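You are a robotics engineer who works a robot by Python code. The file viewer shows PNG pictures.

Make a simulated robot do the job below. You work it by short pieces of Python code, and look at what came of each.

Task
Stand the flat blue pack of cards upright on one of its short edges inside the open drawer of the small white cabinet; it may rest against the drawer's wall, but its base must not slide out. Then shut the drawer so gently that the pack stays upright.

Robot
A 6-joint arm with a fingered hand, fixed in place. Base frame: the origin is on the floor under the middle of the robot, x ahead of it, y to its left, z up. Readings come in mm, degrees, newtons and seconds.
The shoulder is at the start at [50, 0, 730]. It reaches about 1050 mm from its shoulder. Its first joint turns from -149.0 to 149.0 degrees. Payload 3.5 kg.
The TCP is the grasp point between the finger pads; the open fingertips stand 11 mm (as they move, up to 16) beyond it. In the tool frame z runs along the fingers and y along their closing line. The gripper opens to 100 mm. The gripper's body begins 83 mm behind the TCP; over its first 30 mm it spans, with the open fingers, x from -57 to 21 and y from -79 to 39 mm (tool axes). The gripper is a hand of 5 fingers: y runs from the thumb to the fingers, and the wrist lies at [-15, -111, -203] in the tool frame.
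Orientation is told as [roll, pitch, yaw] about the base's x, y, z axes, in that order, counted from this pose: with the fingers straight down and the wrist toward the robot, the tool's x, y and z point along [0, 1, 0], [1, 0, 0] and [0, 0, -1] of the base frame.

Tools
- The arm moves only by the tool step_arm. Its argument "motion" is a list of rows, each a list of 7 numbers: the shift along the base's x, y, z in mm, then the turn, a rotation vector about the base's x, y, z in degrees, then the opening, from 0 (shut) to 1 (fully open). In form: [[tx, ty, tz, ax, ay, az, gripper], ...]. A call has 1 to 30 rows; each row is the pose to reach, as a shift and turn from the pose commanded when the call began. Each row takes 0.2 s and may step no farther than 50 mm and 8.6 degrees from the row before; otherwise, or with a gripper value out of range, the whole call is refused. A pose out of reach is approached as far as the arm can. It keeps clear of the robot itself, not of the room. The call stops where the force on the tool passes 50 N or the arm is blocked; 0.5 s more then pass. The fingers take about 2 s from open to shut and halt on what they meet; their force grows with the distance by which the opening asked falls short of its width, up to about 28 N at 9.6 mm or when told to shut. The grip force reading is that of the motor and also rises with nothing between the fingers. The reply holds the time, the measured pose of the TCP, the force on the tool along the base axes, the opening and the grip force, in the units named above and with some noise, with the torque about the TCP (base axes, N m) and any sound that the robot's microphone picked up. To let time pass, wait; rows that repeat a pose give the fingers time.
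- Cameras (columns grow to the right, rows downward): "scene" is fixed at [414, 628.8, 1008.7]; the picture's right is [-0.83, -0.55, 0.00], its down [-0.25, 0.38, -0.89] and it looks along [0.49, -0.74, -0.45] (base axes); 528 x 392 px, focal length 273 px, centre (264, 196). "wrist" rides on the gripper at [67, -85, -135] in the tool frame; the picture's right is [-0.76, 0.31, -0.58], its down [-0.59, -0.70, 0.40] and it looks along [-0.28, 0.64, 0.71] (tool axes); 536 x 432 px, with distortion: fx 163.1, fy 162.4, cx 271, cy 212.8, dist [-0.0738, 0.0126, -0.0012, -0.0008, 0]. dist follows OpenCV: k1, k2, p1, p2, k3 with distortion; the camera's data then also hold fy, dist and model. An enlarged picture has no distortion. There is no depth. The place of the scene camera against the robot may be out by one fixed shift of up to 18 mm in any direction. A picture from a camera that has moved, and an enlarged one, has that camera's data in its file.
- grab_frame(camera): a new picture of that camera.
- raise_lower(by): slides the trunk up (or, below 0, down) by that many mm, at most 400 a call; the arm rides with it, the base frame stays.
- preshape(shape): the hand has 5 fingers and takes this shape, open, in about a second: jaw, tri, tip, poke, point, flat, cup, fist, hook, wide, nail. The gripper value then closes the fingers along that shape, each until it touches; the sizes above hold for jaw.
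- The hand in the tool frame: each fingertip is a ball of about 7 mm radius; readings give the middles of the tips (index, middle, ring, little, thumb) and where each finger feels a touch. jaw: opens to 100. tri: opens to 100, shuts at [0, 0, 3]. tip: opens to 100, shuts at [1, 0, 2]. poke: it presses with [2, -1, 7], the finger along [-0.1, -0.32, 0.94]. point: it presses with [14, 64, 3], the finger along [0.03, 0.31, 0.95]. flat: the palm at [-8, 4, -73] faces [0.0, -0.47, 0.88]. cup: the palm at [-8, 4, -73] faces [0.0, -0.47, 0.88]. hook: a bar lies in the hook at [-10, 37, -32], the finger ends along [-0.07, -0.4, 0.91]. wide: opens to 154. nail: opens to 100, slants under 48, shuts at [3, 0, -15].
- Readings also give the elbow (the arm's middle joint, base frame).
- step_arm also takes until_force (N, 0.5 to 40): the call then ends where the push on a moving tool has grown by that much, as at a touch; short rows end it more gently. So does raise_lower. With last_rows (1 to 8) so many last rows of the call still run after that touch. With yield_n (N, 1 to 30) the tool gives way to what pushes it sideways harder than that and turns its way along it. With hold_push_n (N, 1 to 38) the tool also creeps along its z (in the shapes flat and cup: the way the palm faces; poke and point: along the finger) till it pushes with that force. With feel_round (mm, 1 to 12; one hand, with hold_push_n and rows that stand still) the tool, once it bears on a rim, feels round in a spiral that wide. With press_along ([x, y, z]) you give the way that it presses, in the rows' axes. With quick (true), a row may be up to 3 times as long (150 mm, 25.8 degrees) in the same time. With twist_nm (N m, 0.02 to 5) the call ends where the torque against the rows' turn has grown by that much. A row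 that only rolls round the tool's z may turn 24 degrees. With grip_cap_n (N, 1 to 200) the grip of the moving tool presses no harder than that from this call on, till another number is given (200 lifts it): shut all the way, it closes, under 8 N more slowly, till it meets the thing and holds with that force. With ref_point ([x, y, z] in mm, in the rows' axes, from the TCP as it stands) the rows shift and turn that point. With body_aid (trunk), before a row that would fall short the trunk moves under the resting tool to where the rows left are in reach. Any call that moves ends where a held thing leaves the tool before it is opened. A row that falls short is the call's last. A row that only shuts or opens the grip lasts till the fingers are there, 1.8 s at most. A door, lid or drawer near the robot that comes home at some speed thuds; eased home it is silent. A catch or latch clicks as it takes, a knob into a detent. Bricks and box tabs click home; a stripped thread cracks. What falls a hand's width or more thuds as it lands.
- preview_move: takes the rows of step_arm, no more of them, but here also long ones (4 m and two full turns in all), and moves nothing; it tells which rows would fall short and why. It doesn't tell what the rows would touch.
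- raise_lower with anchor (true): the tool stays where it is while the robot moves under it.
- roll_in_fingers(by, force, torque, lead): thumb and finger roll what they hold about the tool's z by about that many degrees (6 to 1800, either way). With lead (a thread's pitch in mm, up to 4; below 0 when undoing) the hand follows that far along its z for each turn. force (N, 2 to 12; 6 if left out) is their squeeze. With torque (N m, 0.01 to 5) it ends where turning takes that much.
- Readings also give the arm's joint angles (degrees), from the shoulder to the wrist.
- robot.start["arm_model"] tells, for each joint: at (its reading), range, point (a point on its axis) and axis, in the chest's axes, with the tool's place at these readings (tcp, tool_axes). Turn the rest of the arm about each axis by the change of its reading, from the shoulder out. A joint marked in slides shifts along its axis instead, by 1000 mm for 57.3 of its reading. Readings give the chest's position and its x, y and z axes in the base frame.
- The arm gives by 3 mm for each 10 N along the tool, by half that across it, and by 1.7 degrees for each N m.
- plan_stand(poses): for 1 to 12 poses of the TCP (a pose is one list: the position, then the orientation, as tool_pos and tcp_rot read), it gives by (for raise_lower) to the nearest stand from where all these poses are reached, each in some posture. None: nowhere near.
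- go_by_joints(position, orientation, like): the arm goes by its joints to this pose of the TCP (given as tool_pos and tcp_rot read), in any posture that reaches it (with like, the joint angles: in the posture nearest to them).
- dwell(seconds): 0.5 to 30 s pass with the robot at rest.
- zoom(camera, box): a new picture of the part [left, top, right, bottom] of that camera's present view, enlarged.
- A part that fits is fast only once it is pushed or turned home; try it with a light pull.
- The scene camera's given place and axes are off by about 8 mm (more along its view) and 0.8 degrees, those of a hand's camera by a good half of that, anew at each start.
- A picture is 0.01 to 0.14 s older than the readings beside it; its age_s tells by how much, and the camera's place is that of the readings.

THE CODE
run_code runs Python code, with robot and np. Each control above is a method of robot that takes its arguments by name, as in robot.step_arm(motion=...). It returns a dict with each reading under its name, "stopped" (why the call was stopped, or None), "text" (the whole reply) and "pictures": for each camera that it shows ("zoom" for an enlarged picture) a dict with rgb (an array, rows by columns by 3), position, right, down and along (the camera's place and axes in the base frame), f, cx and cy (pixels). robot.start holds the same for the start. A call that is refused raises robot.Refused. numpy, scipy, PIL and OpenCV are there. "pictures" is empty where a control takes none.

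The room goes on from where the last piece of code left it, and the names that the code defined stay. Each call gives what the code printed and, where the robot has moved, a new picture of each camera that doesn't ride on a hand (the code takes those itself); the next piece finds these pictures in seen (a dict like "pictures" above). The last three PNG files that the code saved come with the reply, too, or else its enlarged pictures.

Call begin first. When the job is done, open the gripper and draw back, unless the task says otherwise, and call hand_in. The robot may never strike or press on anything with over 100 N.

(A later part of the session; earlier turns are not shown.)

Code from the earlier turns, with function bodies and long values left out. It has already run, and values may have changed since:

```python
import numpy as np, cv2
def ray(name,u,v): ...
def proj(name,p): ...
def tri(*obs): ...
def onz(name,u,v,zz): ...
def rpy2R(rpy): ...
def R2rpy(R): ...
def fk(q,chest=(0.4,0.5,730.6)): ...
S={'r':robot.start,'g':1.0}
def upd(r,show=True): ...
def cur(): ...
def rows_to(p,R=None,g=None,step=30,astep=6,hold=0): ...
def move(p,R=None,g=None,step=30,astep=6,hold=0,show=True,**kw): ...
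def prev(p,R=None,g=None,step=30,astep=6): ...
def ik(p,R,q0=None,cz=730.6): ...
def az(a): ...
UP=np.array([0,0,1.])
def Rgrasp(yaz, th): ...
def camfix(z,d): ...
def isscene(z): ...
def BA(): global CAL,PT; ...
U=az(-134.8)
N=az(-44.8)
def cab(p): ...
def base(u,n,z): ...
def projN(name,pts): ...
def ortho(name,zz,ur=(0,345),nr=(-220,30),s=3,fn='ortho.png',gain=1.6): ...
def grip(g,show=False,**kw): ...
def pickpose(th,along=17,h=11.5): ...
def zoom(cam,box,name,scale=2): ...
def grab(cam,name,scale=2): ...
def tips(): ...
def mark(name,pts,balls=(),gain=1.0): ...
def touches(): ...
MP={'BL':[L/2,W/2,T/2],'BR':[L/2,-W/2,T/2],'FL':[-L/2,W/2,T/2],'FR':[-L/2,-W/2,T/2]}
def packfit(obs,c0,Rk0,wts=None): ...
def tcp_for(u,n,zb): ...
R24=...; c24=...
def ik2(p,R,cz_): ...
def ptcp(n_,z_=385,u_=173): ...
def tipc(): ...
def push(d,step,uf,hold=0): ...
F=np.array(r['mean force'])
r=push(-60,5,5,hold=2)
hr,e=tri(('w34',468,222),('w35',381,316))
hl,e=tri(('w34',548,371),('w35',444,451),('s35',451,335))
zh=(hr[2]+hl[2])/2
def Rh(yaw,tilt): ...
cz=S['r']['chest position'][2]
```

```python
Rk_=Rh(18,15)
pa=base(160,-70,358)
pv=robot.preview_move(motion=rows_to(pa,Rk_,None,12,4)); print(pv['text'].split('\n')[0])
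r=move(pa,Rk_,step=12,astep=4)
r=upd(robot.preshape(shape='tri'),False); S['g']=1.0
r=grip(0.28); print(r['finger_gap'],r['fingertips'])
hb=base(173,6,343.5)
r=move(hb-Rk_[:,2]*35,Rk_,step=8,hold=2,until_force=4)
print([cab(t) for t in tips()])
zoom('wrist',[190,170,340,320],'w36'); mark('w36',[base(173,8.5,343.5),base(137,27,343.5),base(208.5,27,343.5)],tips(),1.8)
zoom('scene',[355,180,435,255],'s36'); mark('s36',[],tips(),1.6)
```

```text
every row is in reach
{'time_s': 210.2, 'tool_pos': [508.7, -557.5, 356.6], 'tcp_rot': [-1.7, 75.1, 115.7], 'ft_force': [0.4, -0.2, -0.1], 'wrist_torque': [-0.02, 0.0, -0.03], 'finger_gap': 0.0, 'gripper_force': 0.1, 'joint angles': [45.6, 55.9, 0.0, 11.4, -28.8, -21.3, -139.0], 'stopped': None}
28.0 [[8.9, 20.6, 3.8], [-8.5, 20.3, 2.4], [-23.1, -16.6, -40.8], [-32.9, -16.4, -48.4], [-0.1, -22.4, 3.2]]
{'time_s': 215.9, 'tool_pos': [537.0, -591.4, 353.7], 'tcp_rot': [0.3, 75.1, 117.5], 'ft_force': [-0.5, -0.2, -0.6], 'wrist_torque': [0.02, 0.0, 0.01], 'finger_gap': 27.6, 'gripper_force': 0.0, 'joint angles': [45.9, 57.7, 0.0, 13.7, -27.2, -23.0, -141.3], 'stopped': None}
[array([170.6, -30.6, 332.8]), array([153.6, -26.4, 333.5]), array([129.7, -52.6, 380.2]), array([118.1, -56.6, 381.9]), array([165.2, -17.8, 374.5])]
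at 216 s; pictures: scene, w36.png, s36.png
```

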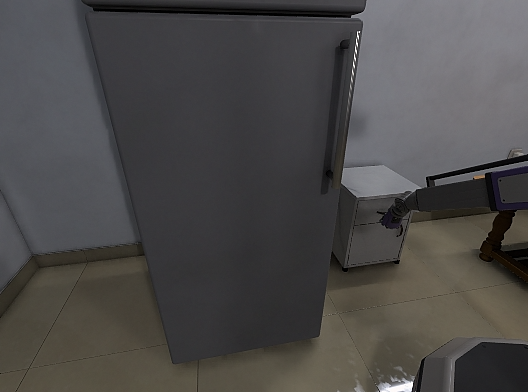

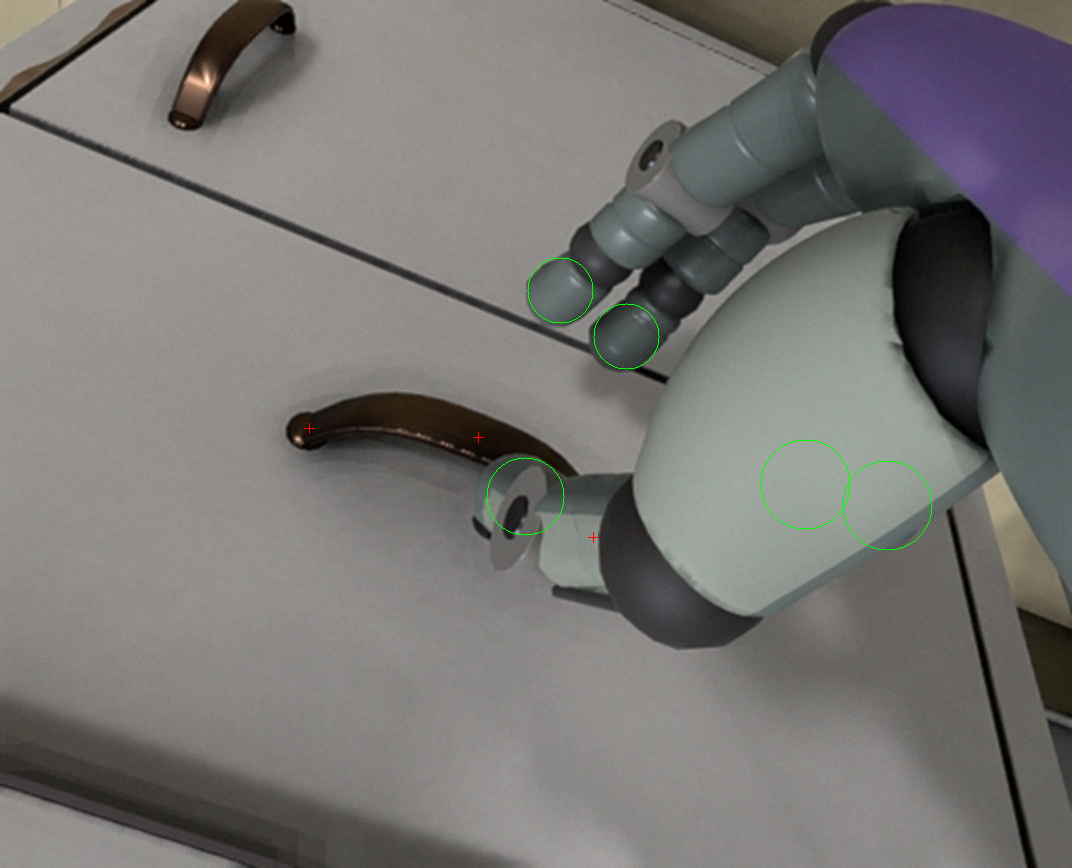

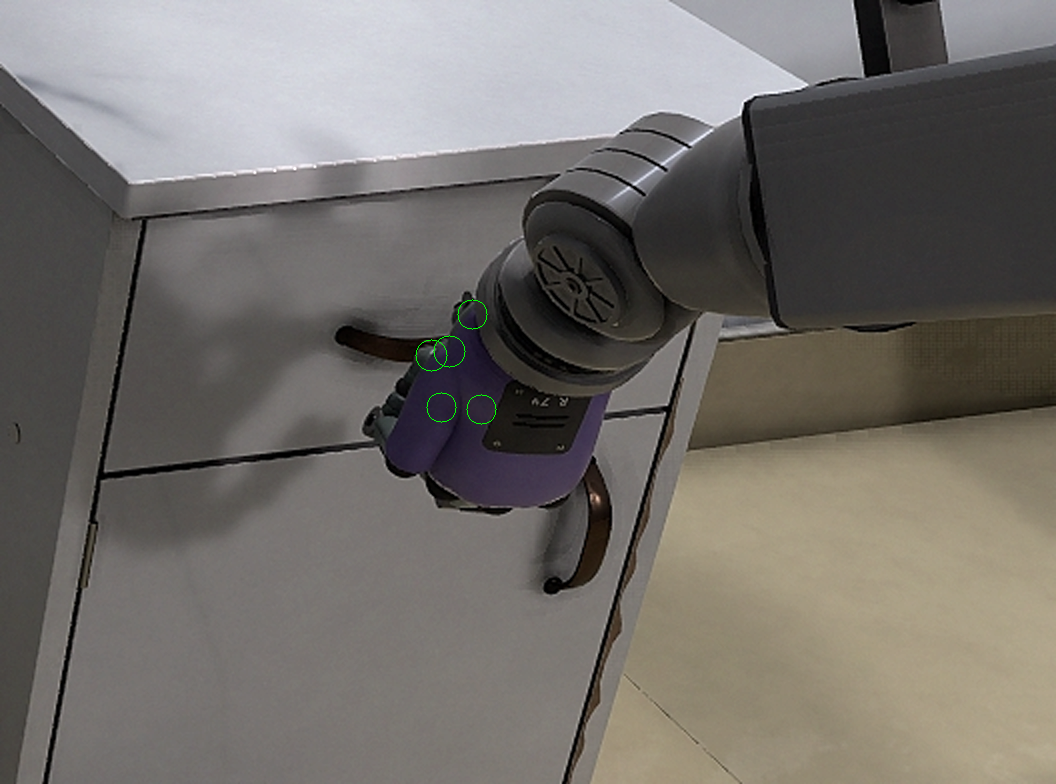

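```python
Rk_=Rh(21,7)
hb=base(164,9,343.5)
r=move(hb-Rk_[:,2]*30,Rk_,step=8,astep=2.5,hold=1)
r=move(hb,Rk_,step=2.5,until_force=3,hold=1)
print([cab(t) for t in tips()],r.get('touch'))
for g in (0.2,0.15,0.115,0.08,0.045):
    r=grip(g); print(g,r['finger_gap'],r['gripper_force'],touches(),r.get('mean force'))
    if r['gripper_force']>8: break
zoom('wrist',[190,170,340,320],'w37'); mark('w37',[],[],1.8)
```

```text
{'time_s': 217.1, 'tool_pos': [547.3, -589.9, 346.5], 'tcp_rot': [2.1, 82.7, 116.2], 'ft_force': [1.2, -0.9, 0.1], 'wrist_torque': [0.0, -0.01, 0.02], 'finger_gap': 27.6, 'gripper_force': 0.1, 'joint angles': [43.5, 55.3, 0.0, 14.3, -54.0, -19.9, -111.7], 'stopped': None}
{'time_s': 220.5, 'tool_pos': [563.4, -617.1, 342.2], 'tcp_rot': [-2.4, 82.9, 111.7], 'ft_force': [0.0, -0.3, -0.4], 'wrist_torque': [0.0, 0.01, -0.03], 'finger_gap': 30.5, 'gripper_force': 0.0, 'joint angles': [44.4, 56.3, 0.0, 15.8, -51.6, -19.4, -114.5], 'stopped': None}
[array([170.9,   8.5, 321.2]), array([154.2,  13.5, 321.8]), array([126.9, -17. , 363.8]), array([115.1, -20.6, 364.6]), array([164.4,  16.1, 364. ])] None
0.2 19.1 0.0 None [-0.02, -0.04, 0.09]
0.15 16.9 0.1 None [-0.09, -0.06, -0.27]
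0.115 13.2 0.1 [None, None, None, None, array([162.2,  24.6, 356. ])] [0.42, -0.33, 0.56]
0.08 9.4 3.6 [None, array([152.4,  12.7, 336.5]), None, None, array([162.7,   5. , 350.1])] [0.05, 0.04, 0.94]
0.045 3.9 5.6 [array([170.1,   4.4, 337.1]), array([153.5,  15. , 337.4]), None, None, array([161.9,   4.7, 349.7])] [0.56, -1.36, 2.99]
at 227 s; pictures: scene, w37.png
```

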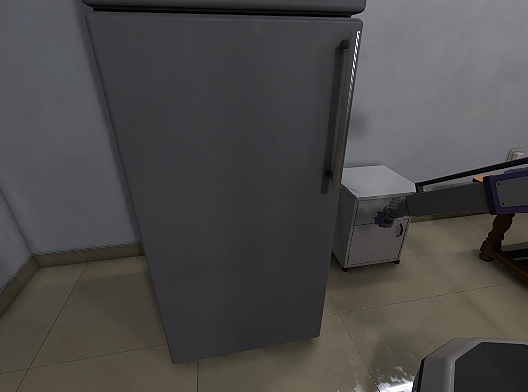

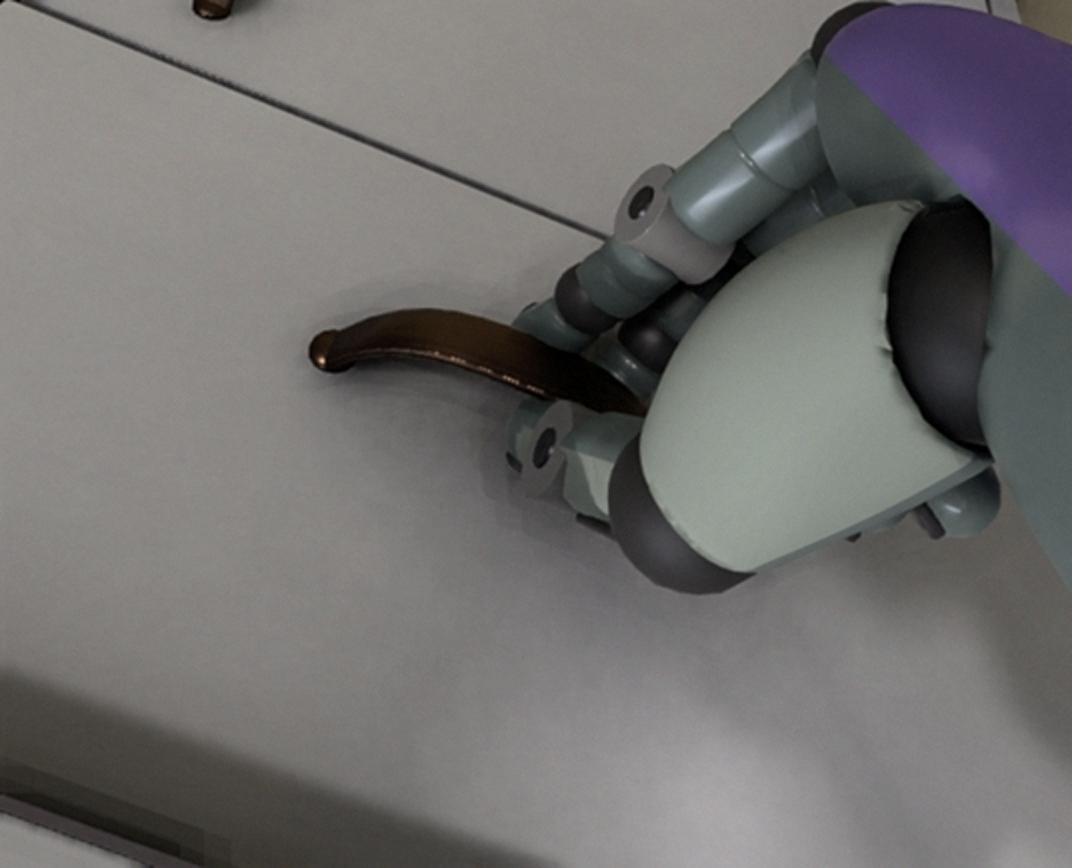

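```python
r=upd(robot.step_arm(motion=[[0,0,0.5,0,0,0,0.01],[0,0,1,0,0,0,0.01],[0,0,1,0,0,0,0.01],[0,0,1,0,0,0,0.01]],grip_cap_n=12)); S['g']=0.01
print(r.get('mean force'),touches())
r=push(-6,0.4,10,hold=3); print(r['gripper_force'],r.get('heard'))
if not r['stopped']: r=push(-10,0.6,10,hold=3); print(r['gripper_force'],r.get('heard'))
zoom('wrist',[190,170,340,320],'w38'); mark('w38',[],[],1.8)
zoom('scene',[345,175,425,250],'s38'); mark('s38',[],[],1.6)
```

```text
{'time_s': 227.7, 'tool_pos': [561.4, -618.4, 344.4], 'tcp_rot': [-0.5, 82.7, 113.8], 'ft_force': [-1.7, -1.1, 0.4], 'wrist_torque': [0.09, 0.15, 0.05], 'finger_gap': 7.2, 'gripper_force': 12.1, 'joint angles': [44.5, 56.4, 0.0, 15.8, -50.7, -19.6, -115.7], 'stopped': None}
[-2.04, -1.41, 0.53] [array([170.6,   4.8, 339.7]), array([155.8,  20.4, 338.2]), None, None, array([162.2,   5.9, 352. ])]
t 231.5 tip [167.8   9.8 343.5] F n,u,z [ 3.1  0.  -0.3] mean [1.53, -1.83, -0.94] touch [[7.1, 5.1, -2.9], [-10.8, 5.0, 3.3], None, None, [0.9, -6.9, -5.4]] stop None ["joints allow a turn about the tool's z of"] []
11.9 None
t 235.7 tip [168.3   0.7 343.3] F n,u,z [ 2.2  0.6 -0.2] mean [1.12, -1.63, -0.13] touch [[7.8, 4.9, -2.1], [-11.6, 4.2, 3.9], None, None, [0.4, -6.3, -4.8]] stop None ["joints allow a turn about the tool's z of"] []
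11.6 None
at 236 s; pictures: scene, w38.png, s38.png
```

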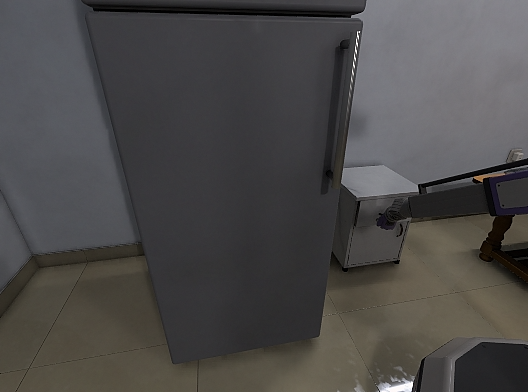

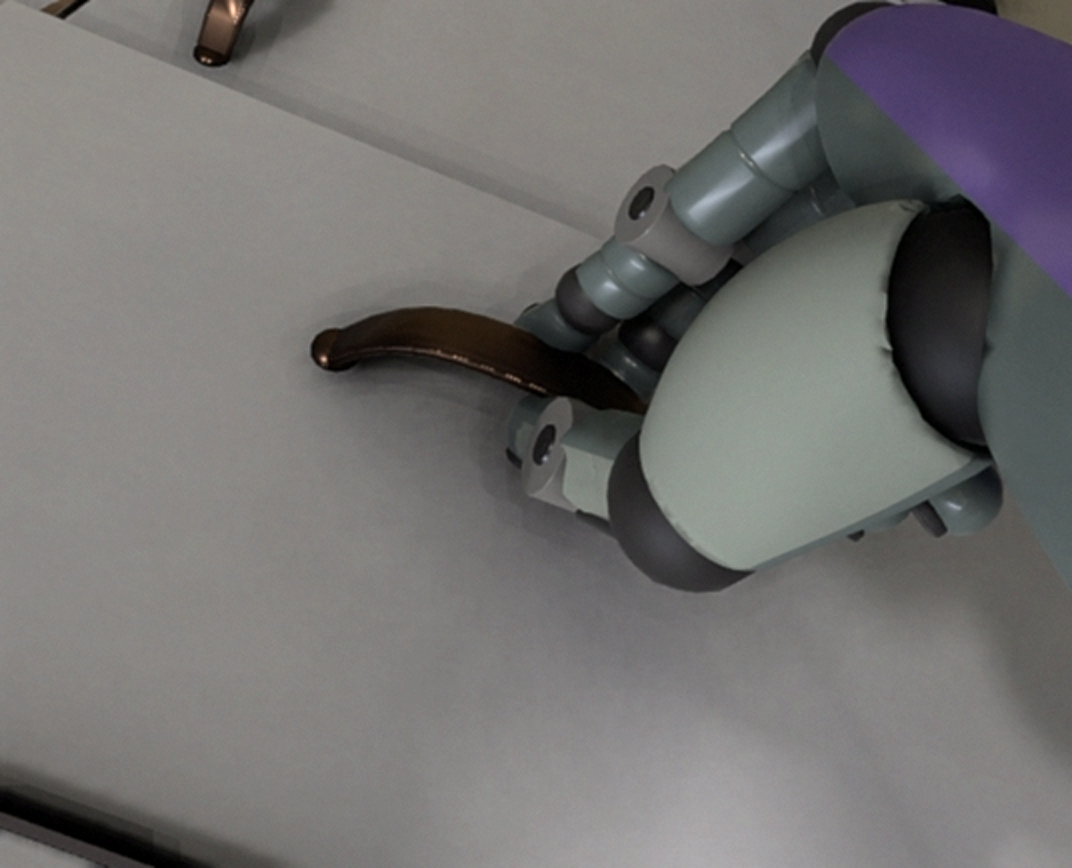

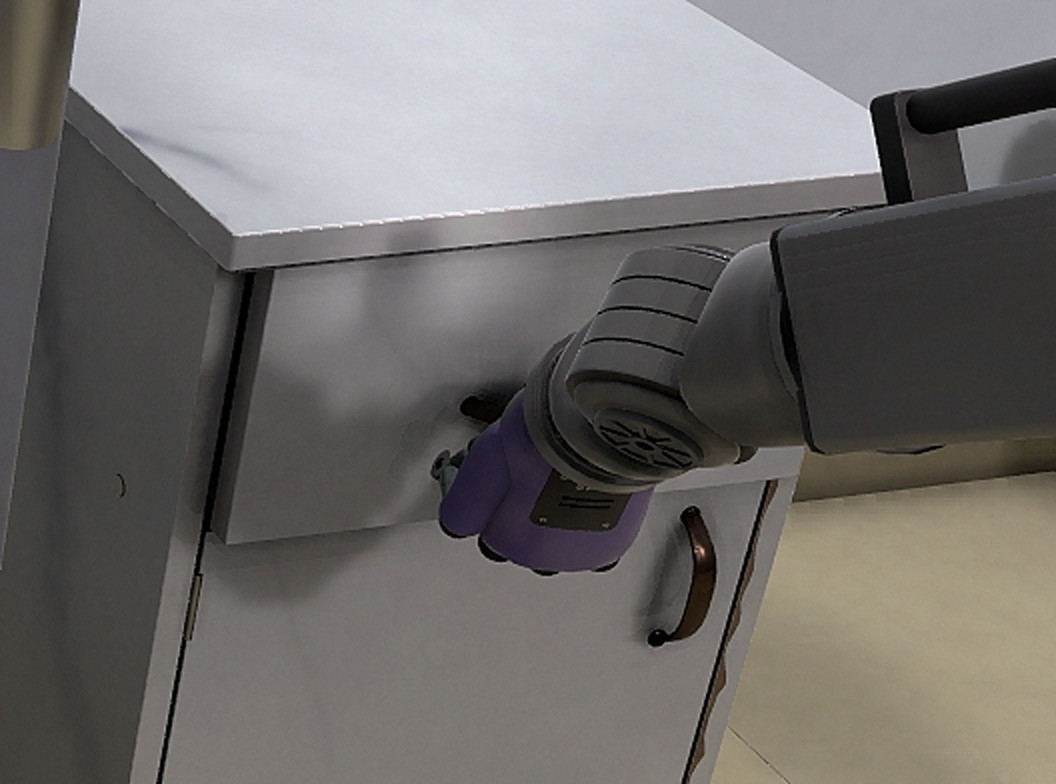

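```python
r=push(-45,1.6,8); print(r['gripper_force'],r.get('heard'))
if not r['stopped']: r=push(-45,1.6,8); print(r['gripper_force'],r.get('heard'))
zoom('wrist',[60,130,340,400],'w39'); mark('w39',[],[],1.8)
zoom('scene',[360,185,430,237],'s39')
pk=c24+N*(27+195-105)
mark('s39',[pk+R24@np.array(MP[k]) for k in ('FL','FR','FLb','FRb')],[],2.2)
```

```text
t 242.0 tip [168.2 -45.3 343.3] F n,u,z [ 2.6 -1.5  0. ] mean None touch [[7.8, 5.3, -1.4], [-11.2, 6.9, 4.2], None, None, [1.1, -6.3, -4.5]] stop None ["joints allow a turn about the tool's z of"] []
11.8 None
t 248.2 tip [167.5 -91.2 344.2] F n,u,z [ 2.8 -0.6  0.5] mean None touch [[8.1, 5.1, -1.7], [-10.8, 5.9, 3.6], None, None, [1.6, -6.1, -4.8]] stop None ["joints allow a turn about the tool's z of"] []
11.9 None
at 248 s; pictures: scene, w39.png, s39.png
```

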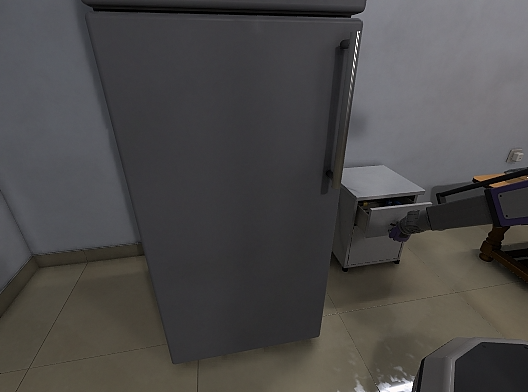

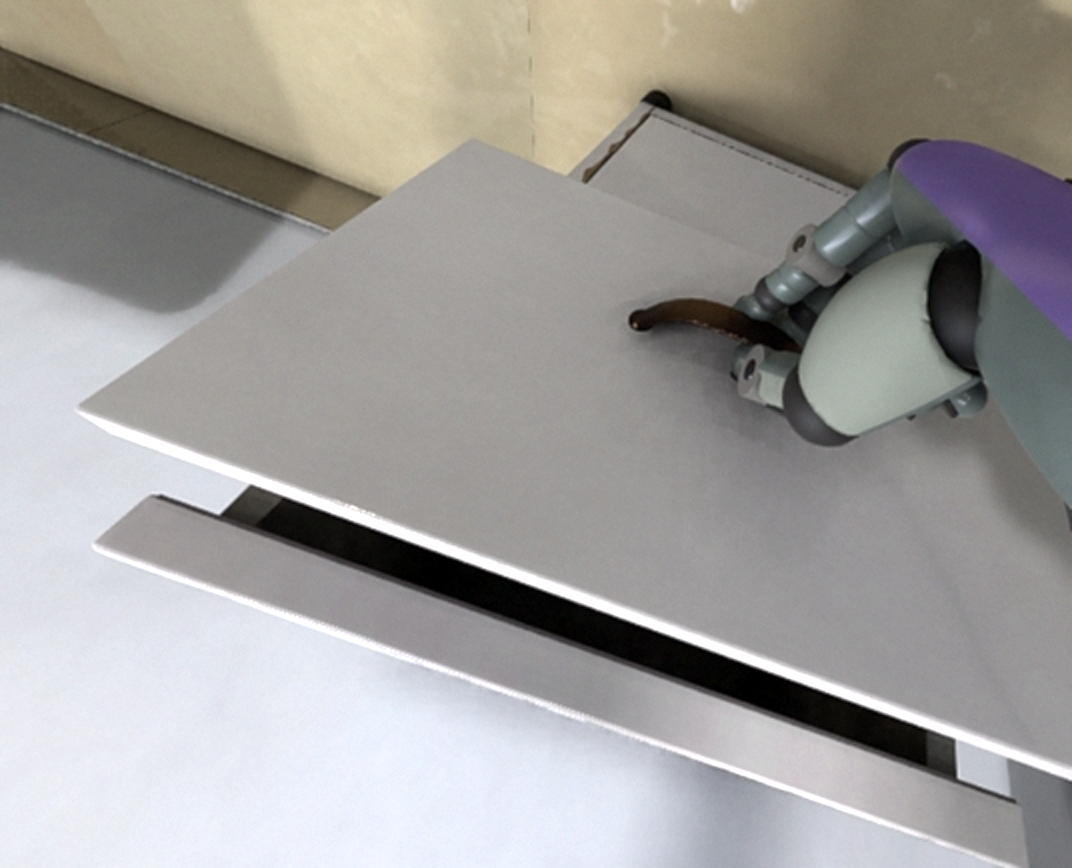

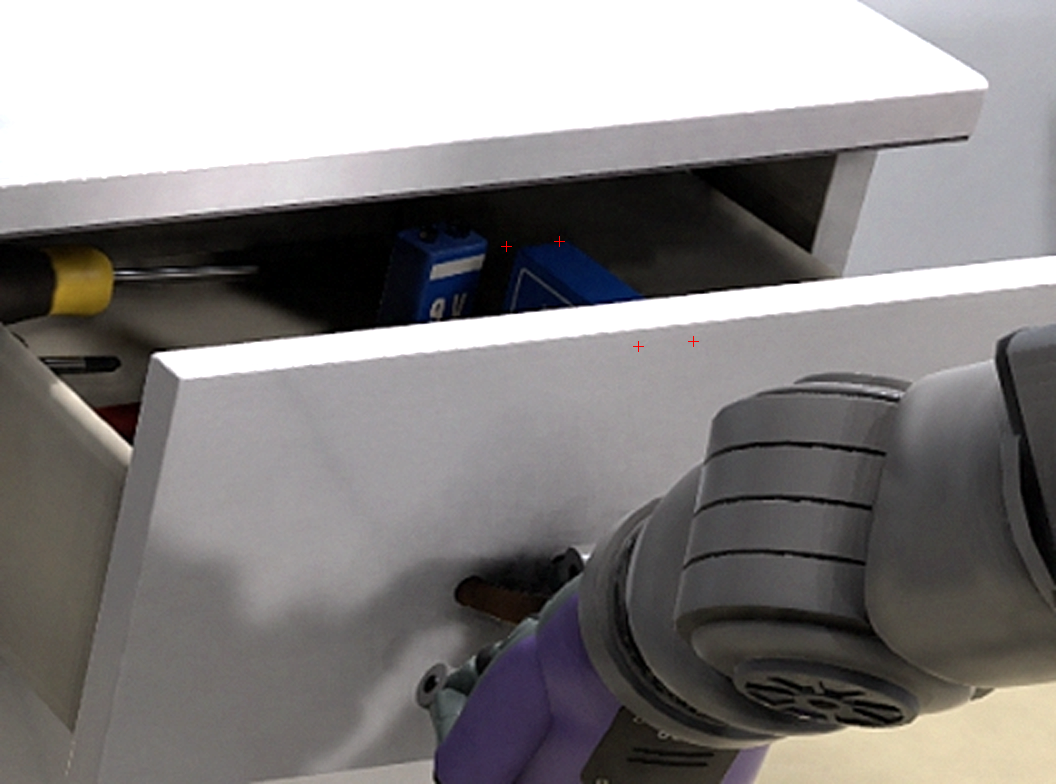

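```python
r=push(45,1.6,9); print(r['gripper_force'],r.get('heard'))
zoom('scene',[360,185,430,237],'s40'); mark('s40',[],[],2.6)
if not r['stopped']: r=push(40,1.5,7); print(r['gripper_force'],r.get('heard'))
if not r['stopped']: r=push(13,0.6,6); print(r['gripper_force'],r.get('heard'))
if not r['stopped']: r=push(6,0.3,5); print(r['gripper_force'],r.get('heard'))
if not r['stopped']: r=push(7,0.25,4); print(r['gripper_force'],r.get('heard'))
r=upd(robot.dwell(seconds=0.6),False); F=np.array(r['mean force']); print('mean push',F@N,tipc(),r.get('heard'))
zoom('scene',[345,175,425,250],'s41'); mark('s41',[],[],1.6)
zoom('wrist',[60,130,340,400],'w41'); mark('w41',[],[],1.5)
```

```text
t 254.4 tip [167.6 -46.2 343.3] F n,u,z [-3.3  0.1  1.4] mean None touch [[8.0, 5.7, -2.4], [-12.2, 6.0, 6.2], None, None, [0.8, -6.0, -5.9]] stop None ["joints allow a turn about the tool's z of"] []
11.7 None
t 260.3 tip [167.9  -7.  343.9] F n,u,z [-2.9 -1.6 -0.4] mean None touch [[10.0, 5.5, -2.3], [-10.9, 6.1, 4.7], None, None, [1.1, -5.5, -4.7]] stop None ["joints allow a turn about the tool's z of"] []
11.9 None
t 265.1 tip [167.4   7.1 343.7] F n,u,z [-2.2  0.1  0.4] mean None touch [[9.0, 5.3, -1.9], [-11.3, 6.4, 5.3], None, None, [1.7, -6.4, -5.2]] stop None ["joints allow a turn about the tool's z of"] []
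11.7 None
t 269.3 tip [166.9  12.8 344.8] F n,u,z [-2.7 -0.6  0.2] mean None touch [[9.4, 6.5, -1.4], [-11.2, 6.0, 5.0], None, None, [1.2, -6.1, -4.8]] stop None ["joints allow a turn about the tool's z of"] []
11.9 None
t 274.5 tip [167.2  16.7 343.8] F n,u,z [-1.9  0.8  0. ] mean None touch [[7.9, 6.5, -2.0], [-10.4, 6.0, 5.7], None, None, [1.1, -6.3, -5.6]] stop stopped in row 24: the force on the tool changed by as much as was asked; the commanded pose now lies on the row's line, as far along as the tool got ["joints allow a turn about the tool's z of", 'stopped in row 24'] []
11.9 None
mean push -1.3292045539129207 [167.4  16.5 343.8] None
at 275 s; pictures: scene, s40.png, s41.png, w41.png
```

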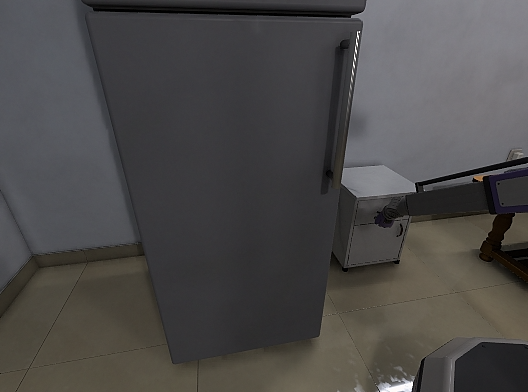

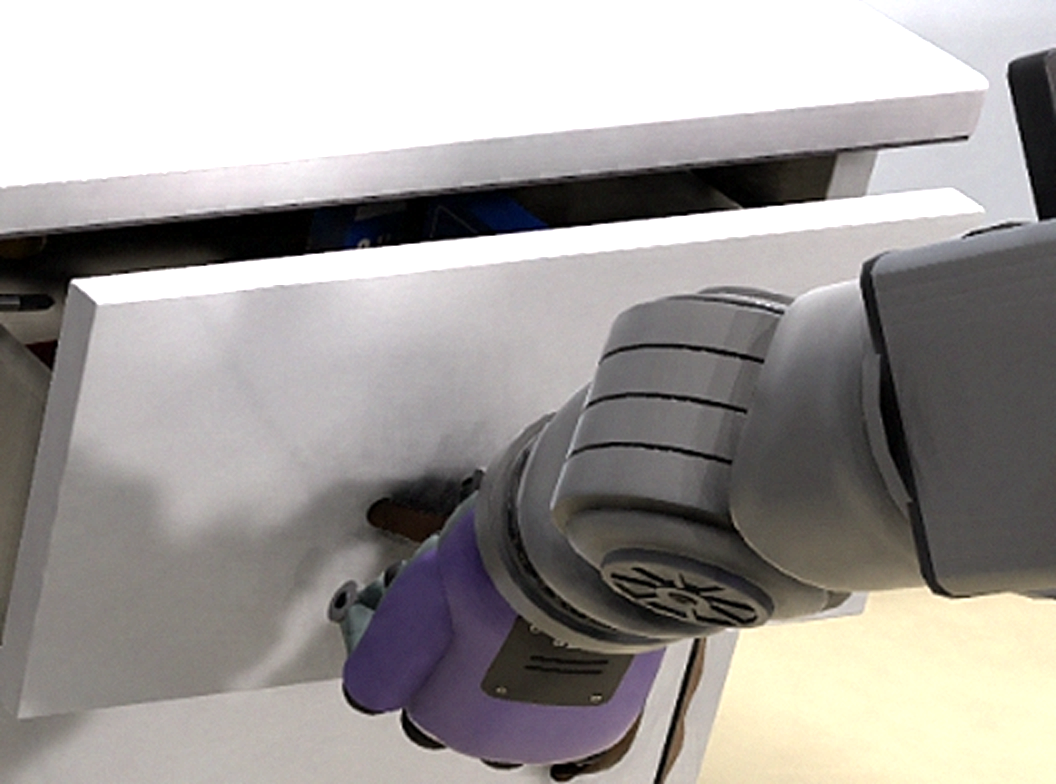

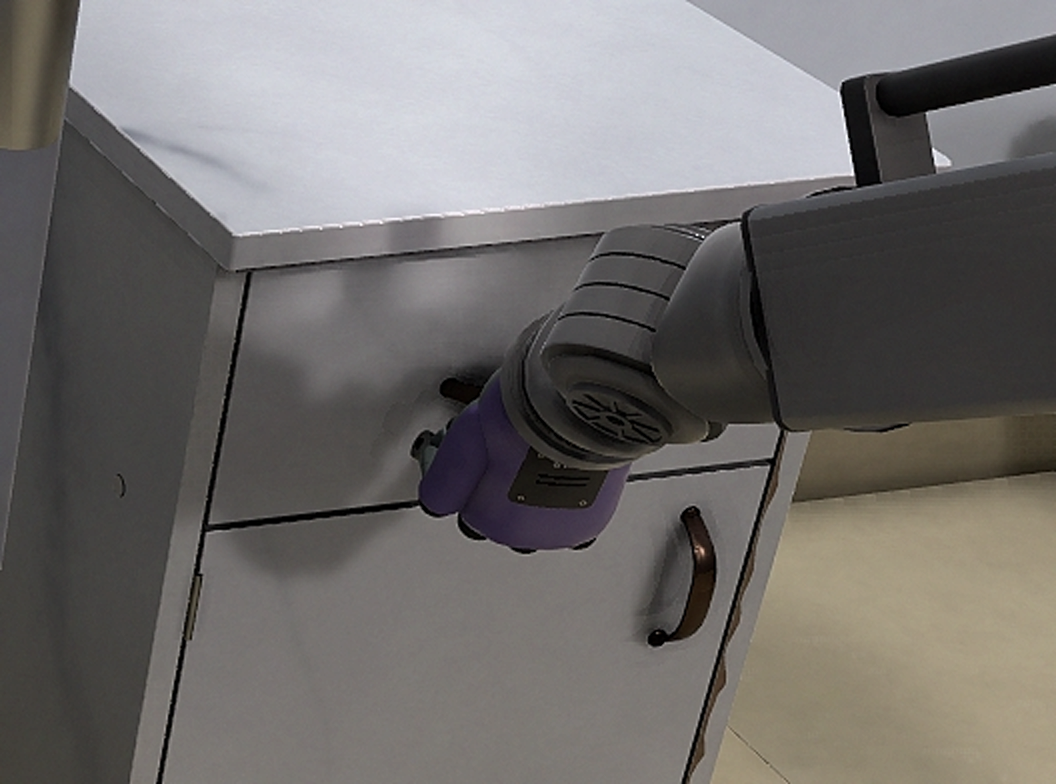

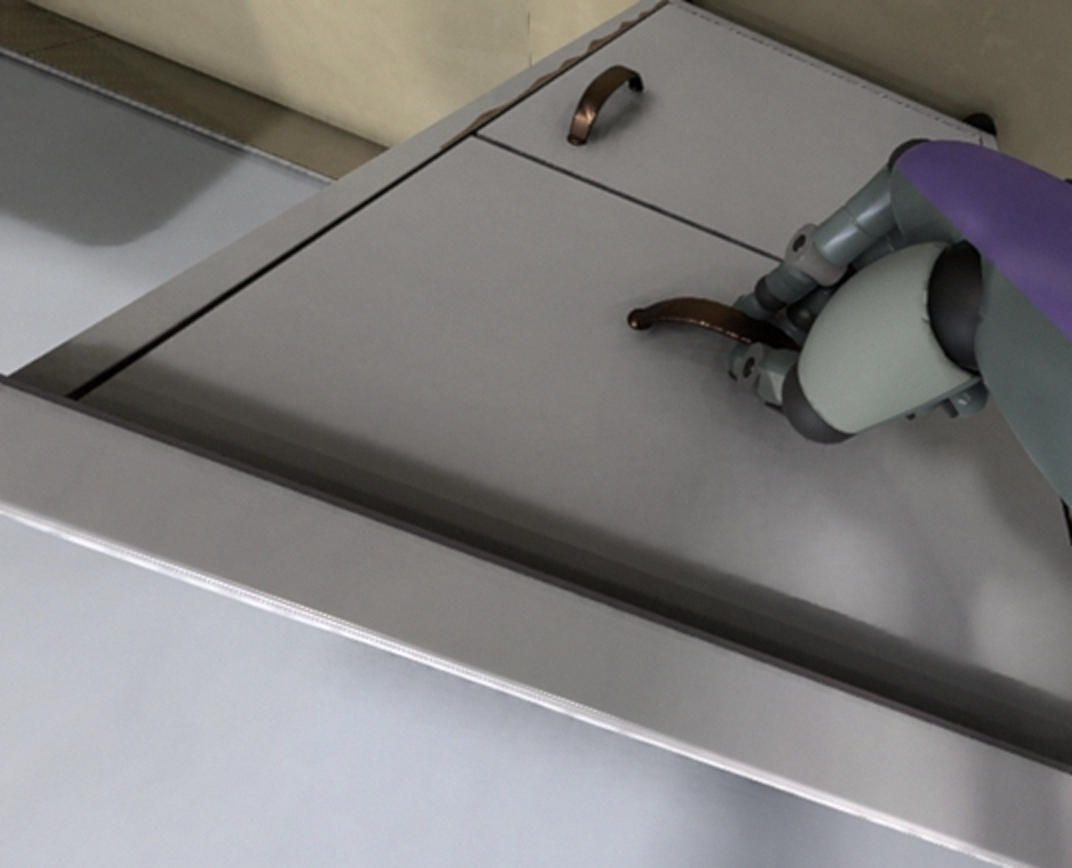

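```python
r=upd(robot.step_arm(motion=[[0,0,0,0,0,0,g] for g in (0.05,0.09,0.13,0.18,0.24,0.30,0.30,0.30)])); S['g']=0.30
print(r.get('touch'),r.get('heard'),r.get('mean force'))
r=push(-25,2,3)
if not r['stopped']:
    r=push(-60,5,5)
    pv=robot.preview_move(motion=rows_to(base(200,-120,520),None,None,20)); print(pv['text'].split('\n')[0])
    r=move(base(200,-120,520),step=20)
    r=upd(robot.preshape(shape='jaw')); S['g']=1.0
    r=upd(robot.dwell(seconds=2.0)); print(r.get('heard'),r.get('touch'))
zoom('scene',[345,175,425,250],'s42'); mark('s42',[],[],1.6)
zoom('scene',[320,120,528,290],'s43'); mark('s43',[PT['topFL'],PT['topFR'],PT['topBR']],[],1.3)
```

```text
{'time_s': 278.3, 'tool_pos': [561.9, -618.2, 344.8], 'tcp_rot': [-2.1, 83.1, 112.0], 'ft_force': [-3.2, 2.8, -1.9], 'wrist_torque': [-0.02, -0.06, -0.02], 'finger_gap': 31.8, 'gripper_force': 0.1, 'joint angles': [44.5, 56.3, 0.0, 15.7, -51.8, -19.4, -114.4], 'stopped': None}
[None, None, None, None, [-4.8, -24.7, 11.1]] None [-1.27, 1.58, -0.85]
t 281.3 tip [168.5  -6.9 342.6] F n,u,z [-0.1 -1.2  0.2] mean None touch None stop None ["joints allow a turn about the tool's z of"] []
t 284.1 tip [169.2 -67.5 344.7] F n,u,z [ 0.1 -0.1  0.1] mean None touch None stop None ["joints allow a turn about the tool's z of"] []
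every row is in reach
{'time_s': 286.6, 'tool_pos': [446.2, -551.7, 518.6], 'tcp_rot': [-2.3, 82.9, 111.7], 'ft_force': [0.9, -0.1, 0.0], 'wrist_torque': [0.0, -0.01, 0.0], 'finger_gap': 30.1, 'gripper_force': 0.1, 'joint angles': [48.4, 64.1, 0.0, 4.4, -33.0, -22.9, -136.5], 'stopped': None}
{'time_s': 287.5, 'tool_pos': [446.4, -551.9, 519.0], 'tcp_rot': [-1.9, 82.9, 112.1], 'ft_force': [-0.2, -0.2, -0.4], 'wrist_torque': [0.03, -0.01, -0.02], 'finger_gap': 99.6, 'gripper_force': 0.0, 'joint angles': [48.4, 64.1, 0.0, 4.4, -33.3, -22.9, -136.3], 'stopped': None}
{'time_s': 289.5, 'tool_pos': [446.3, -551.9, 519.0], 'tcp_rot': [-2.2, 83.0, 112.1], 'ft_force': [0.2, 0.2, 0.4], 'wrist_torque': [-0.02, 0.0, -0.01], 'finger_gap': 99.2, 'gripper_force': 0.0, 'joint angles': [48.4, 64.1, 0.0, 4.4, -33.3, -22.9, -136.3], 'stopped': None}
None None
at 290 s; pictures: scene, s42.png, s43.png
```

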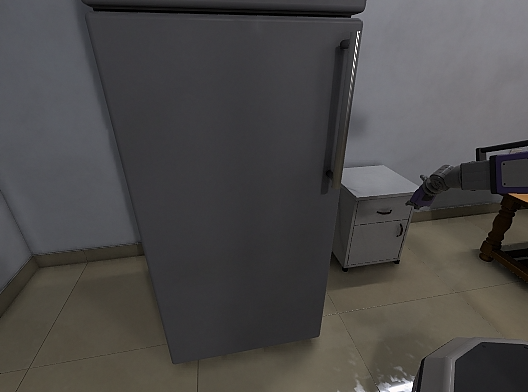

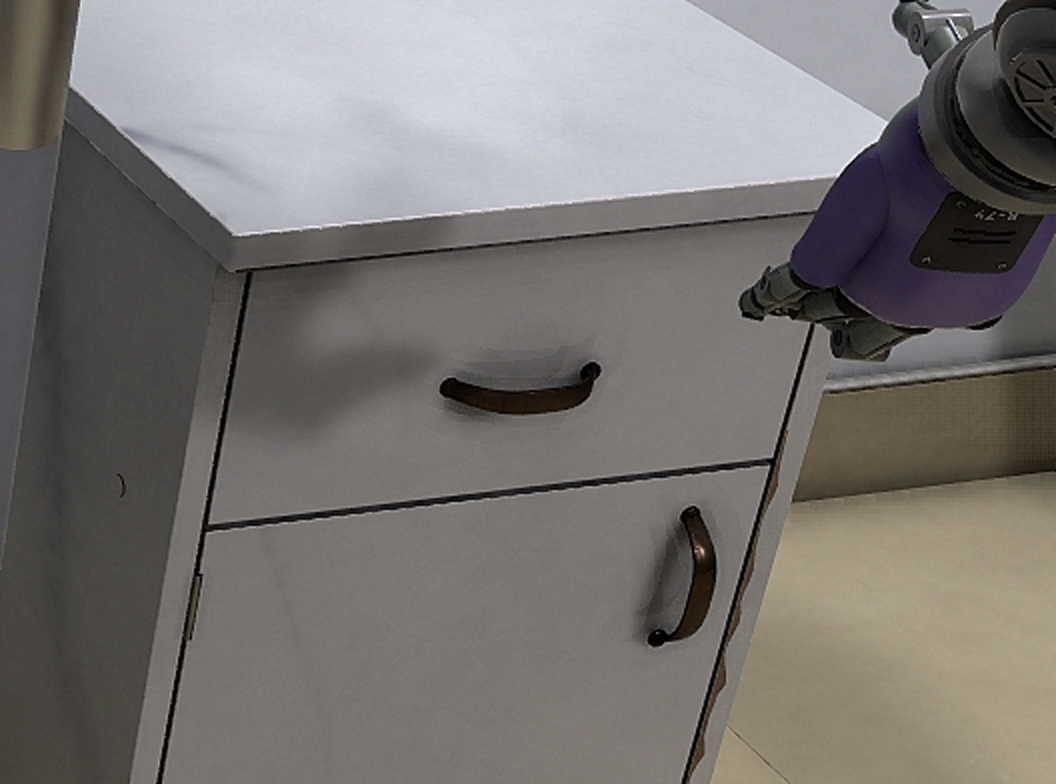

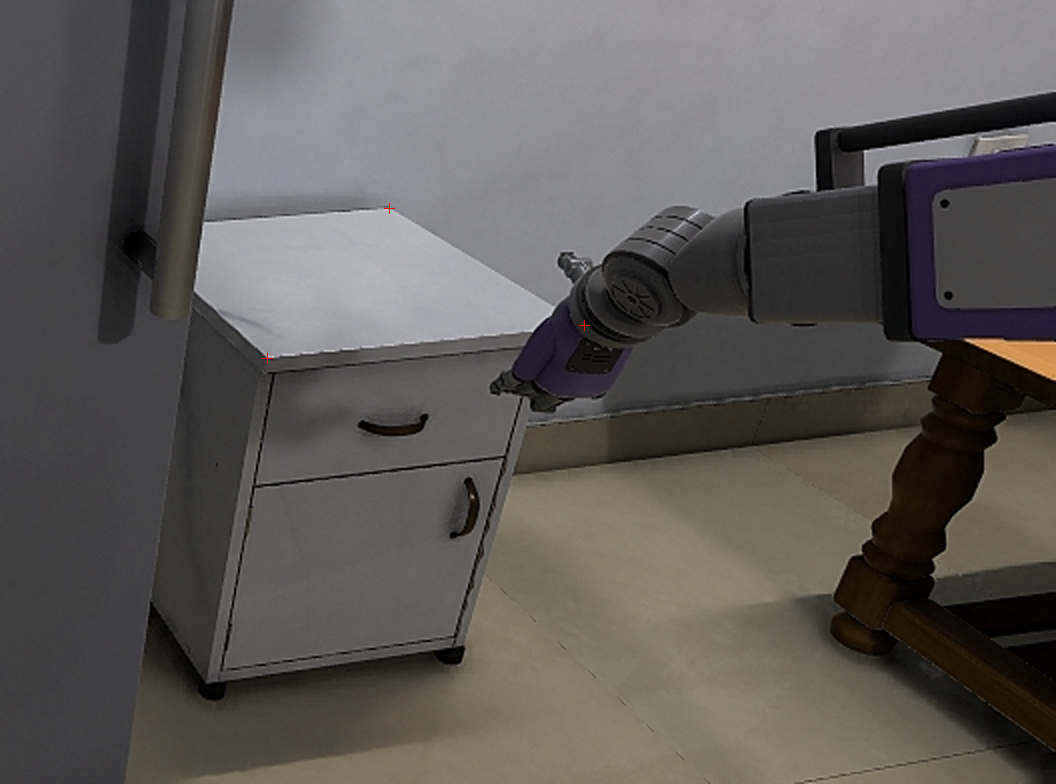

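Request:
hand_in()

```text
Handed in.
```

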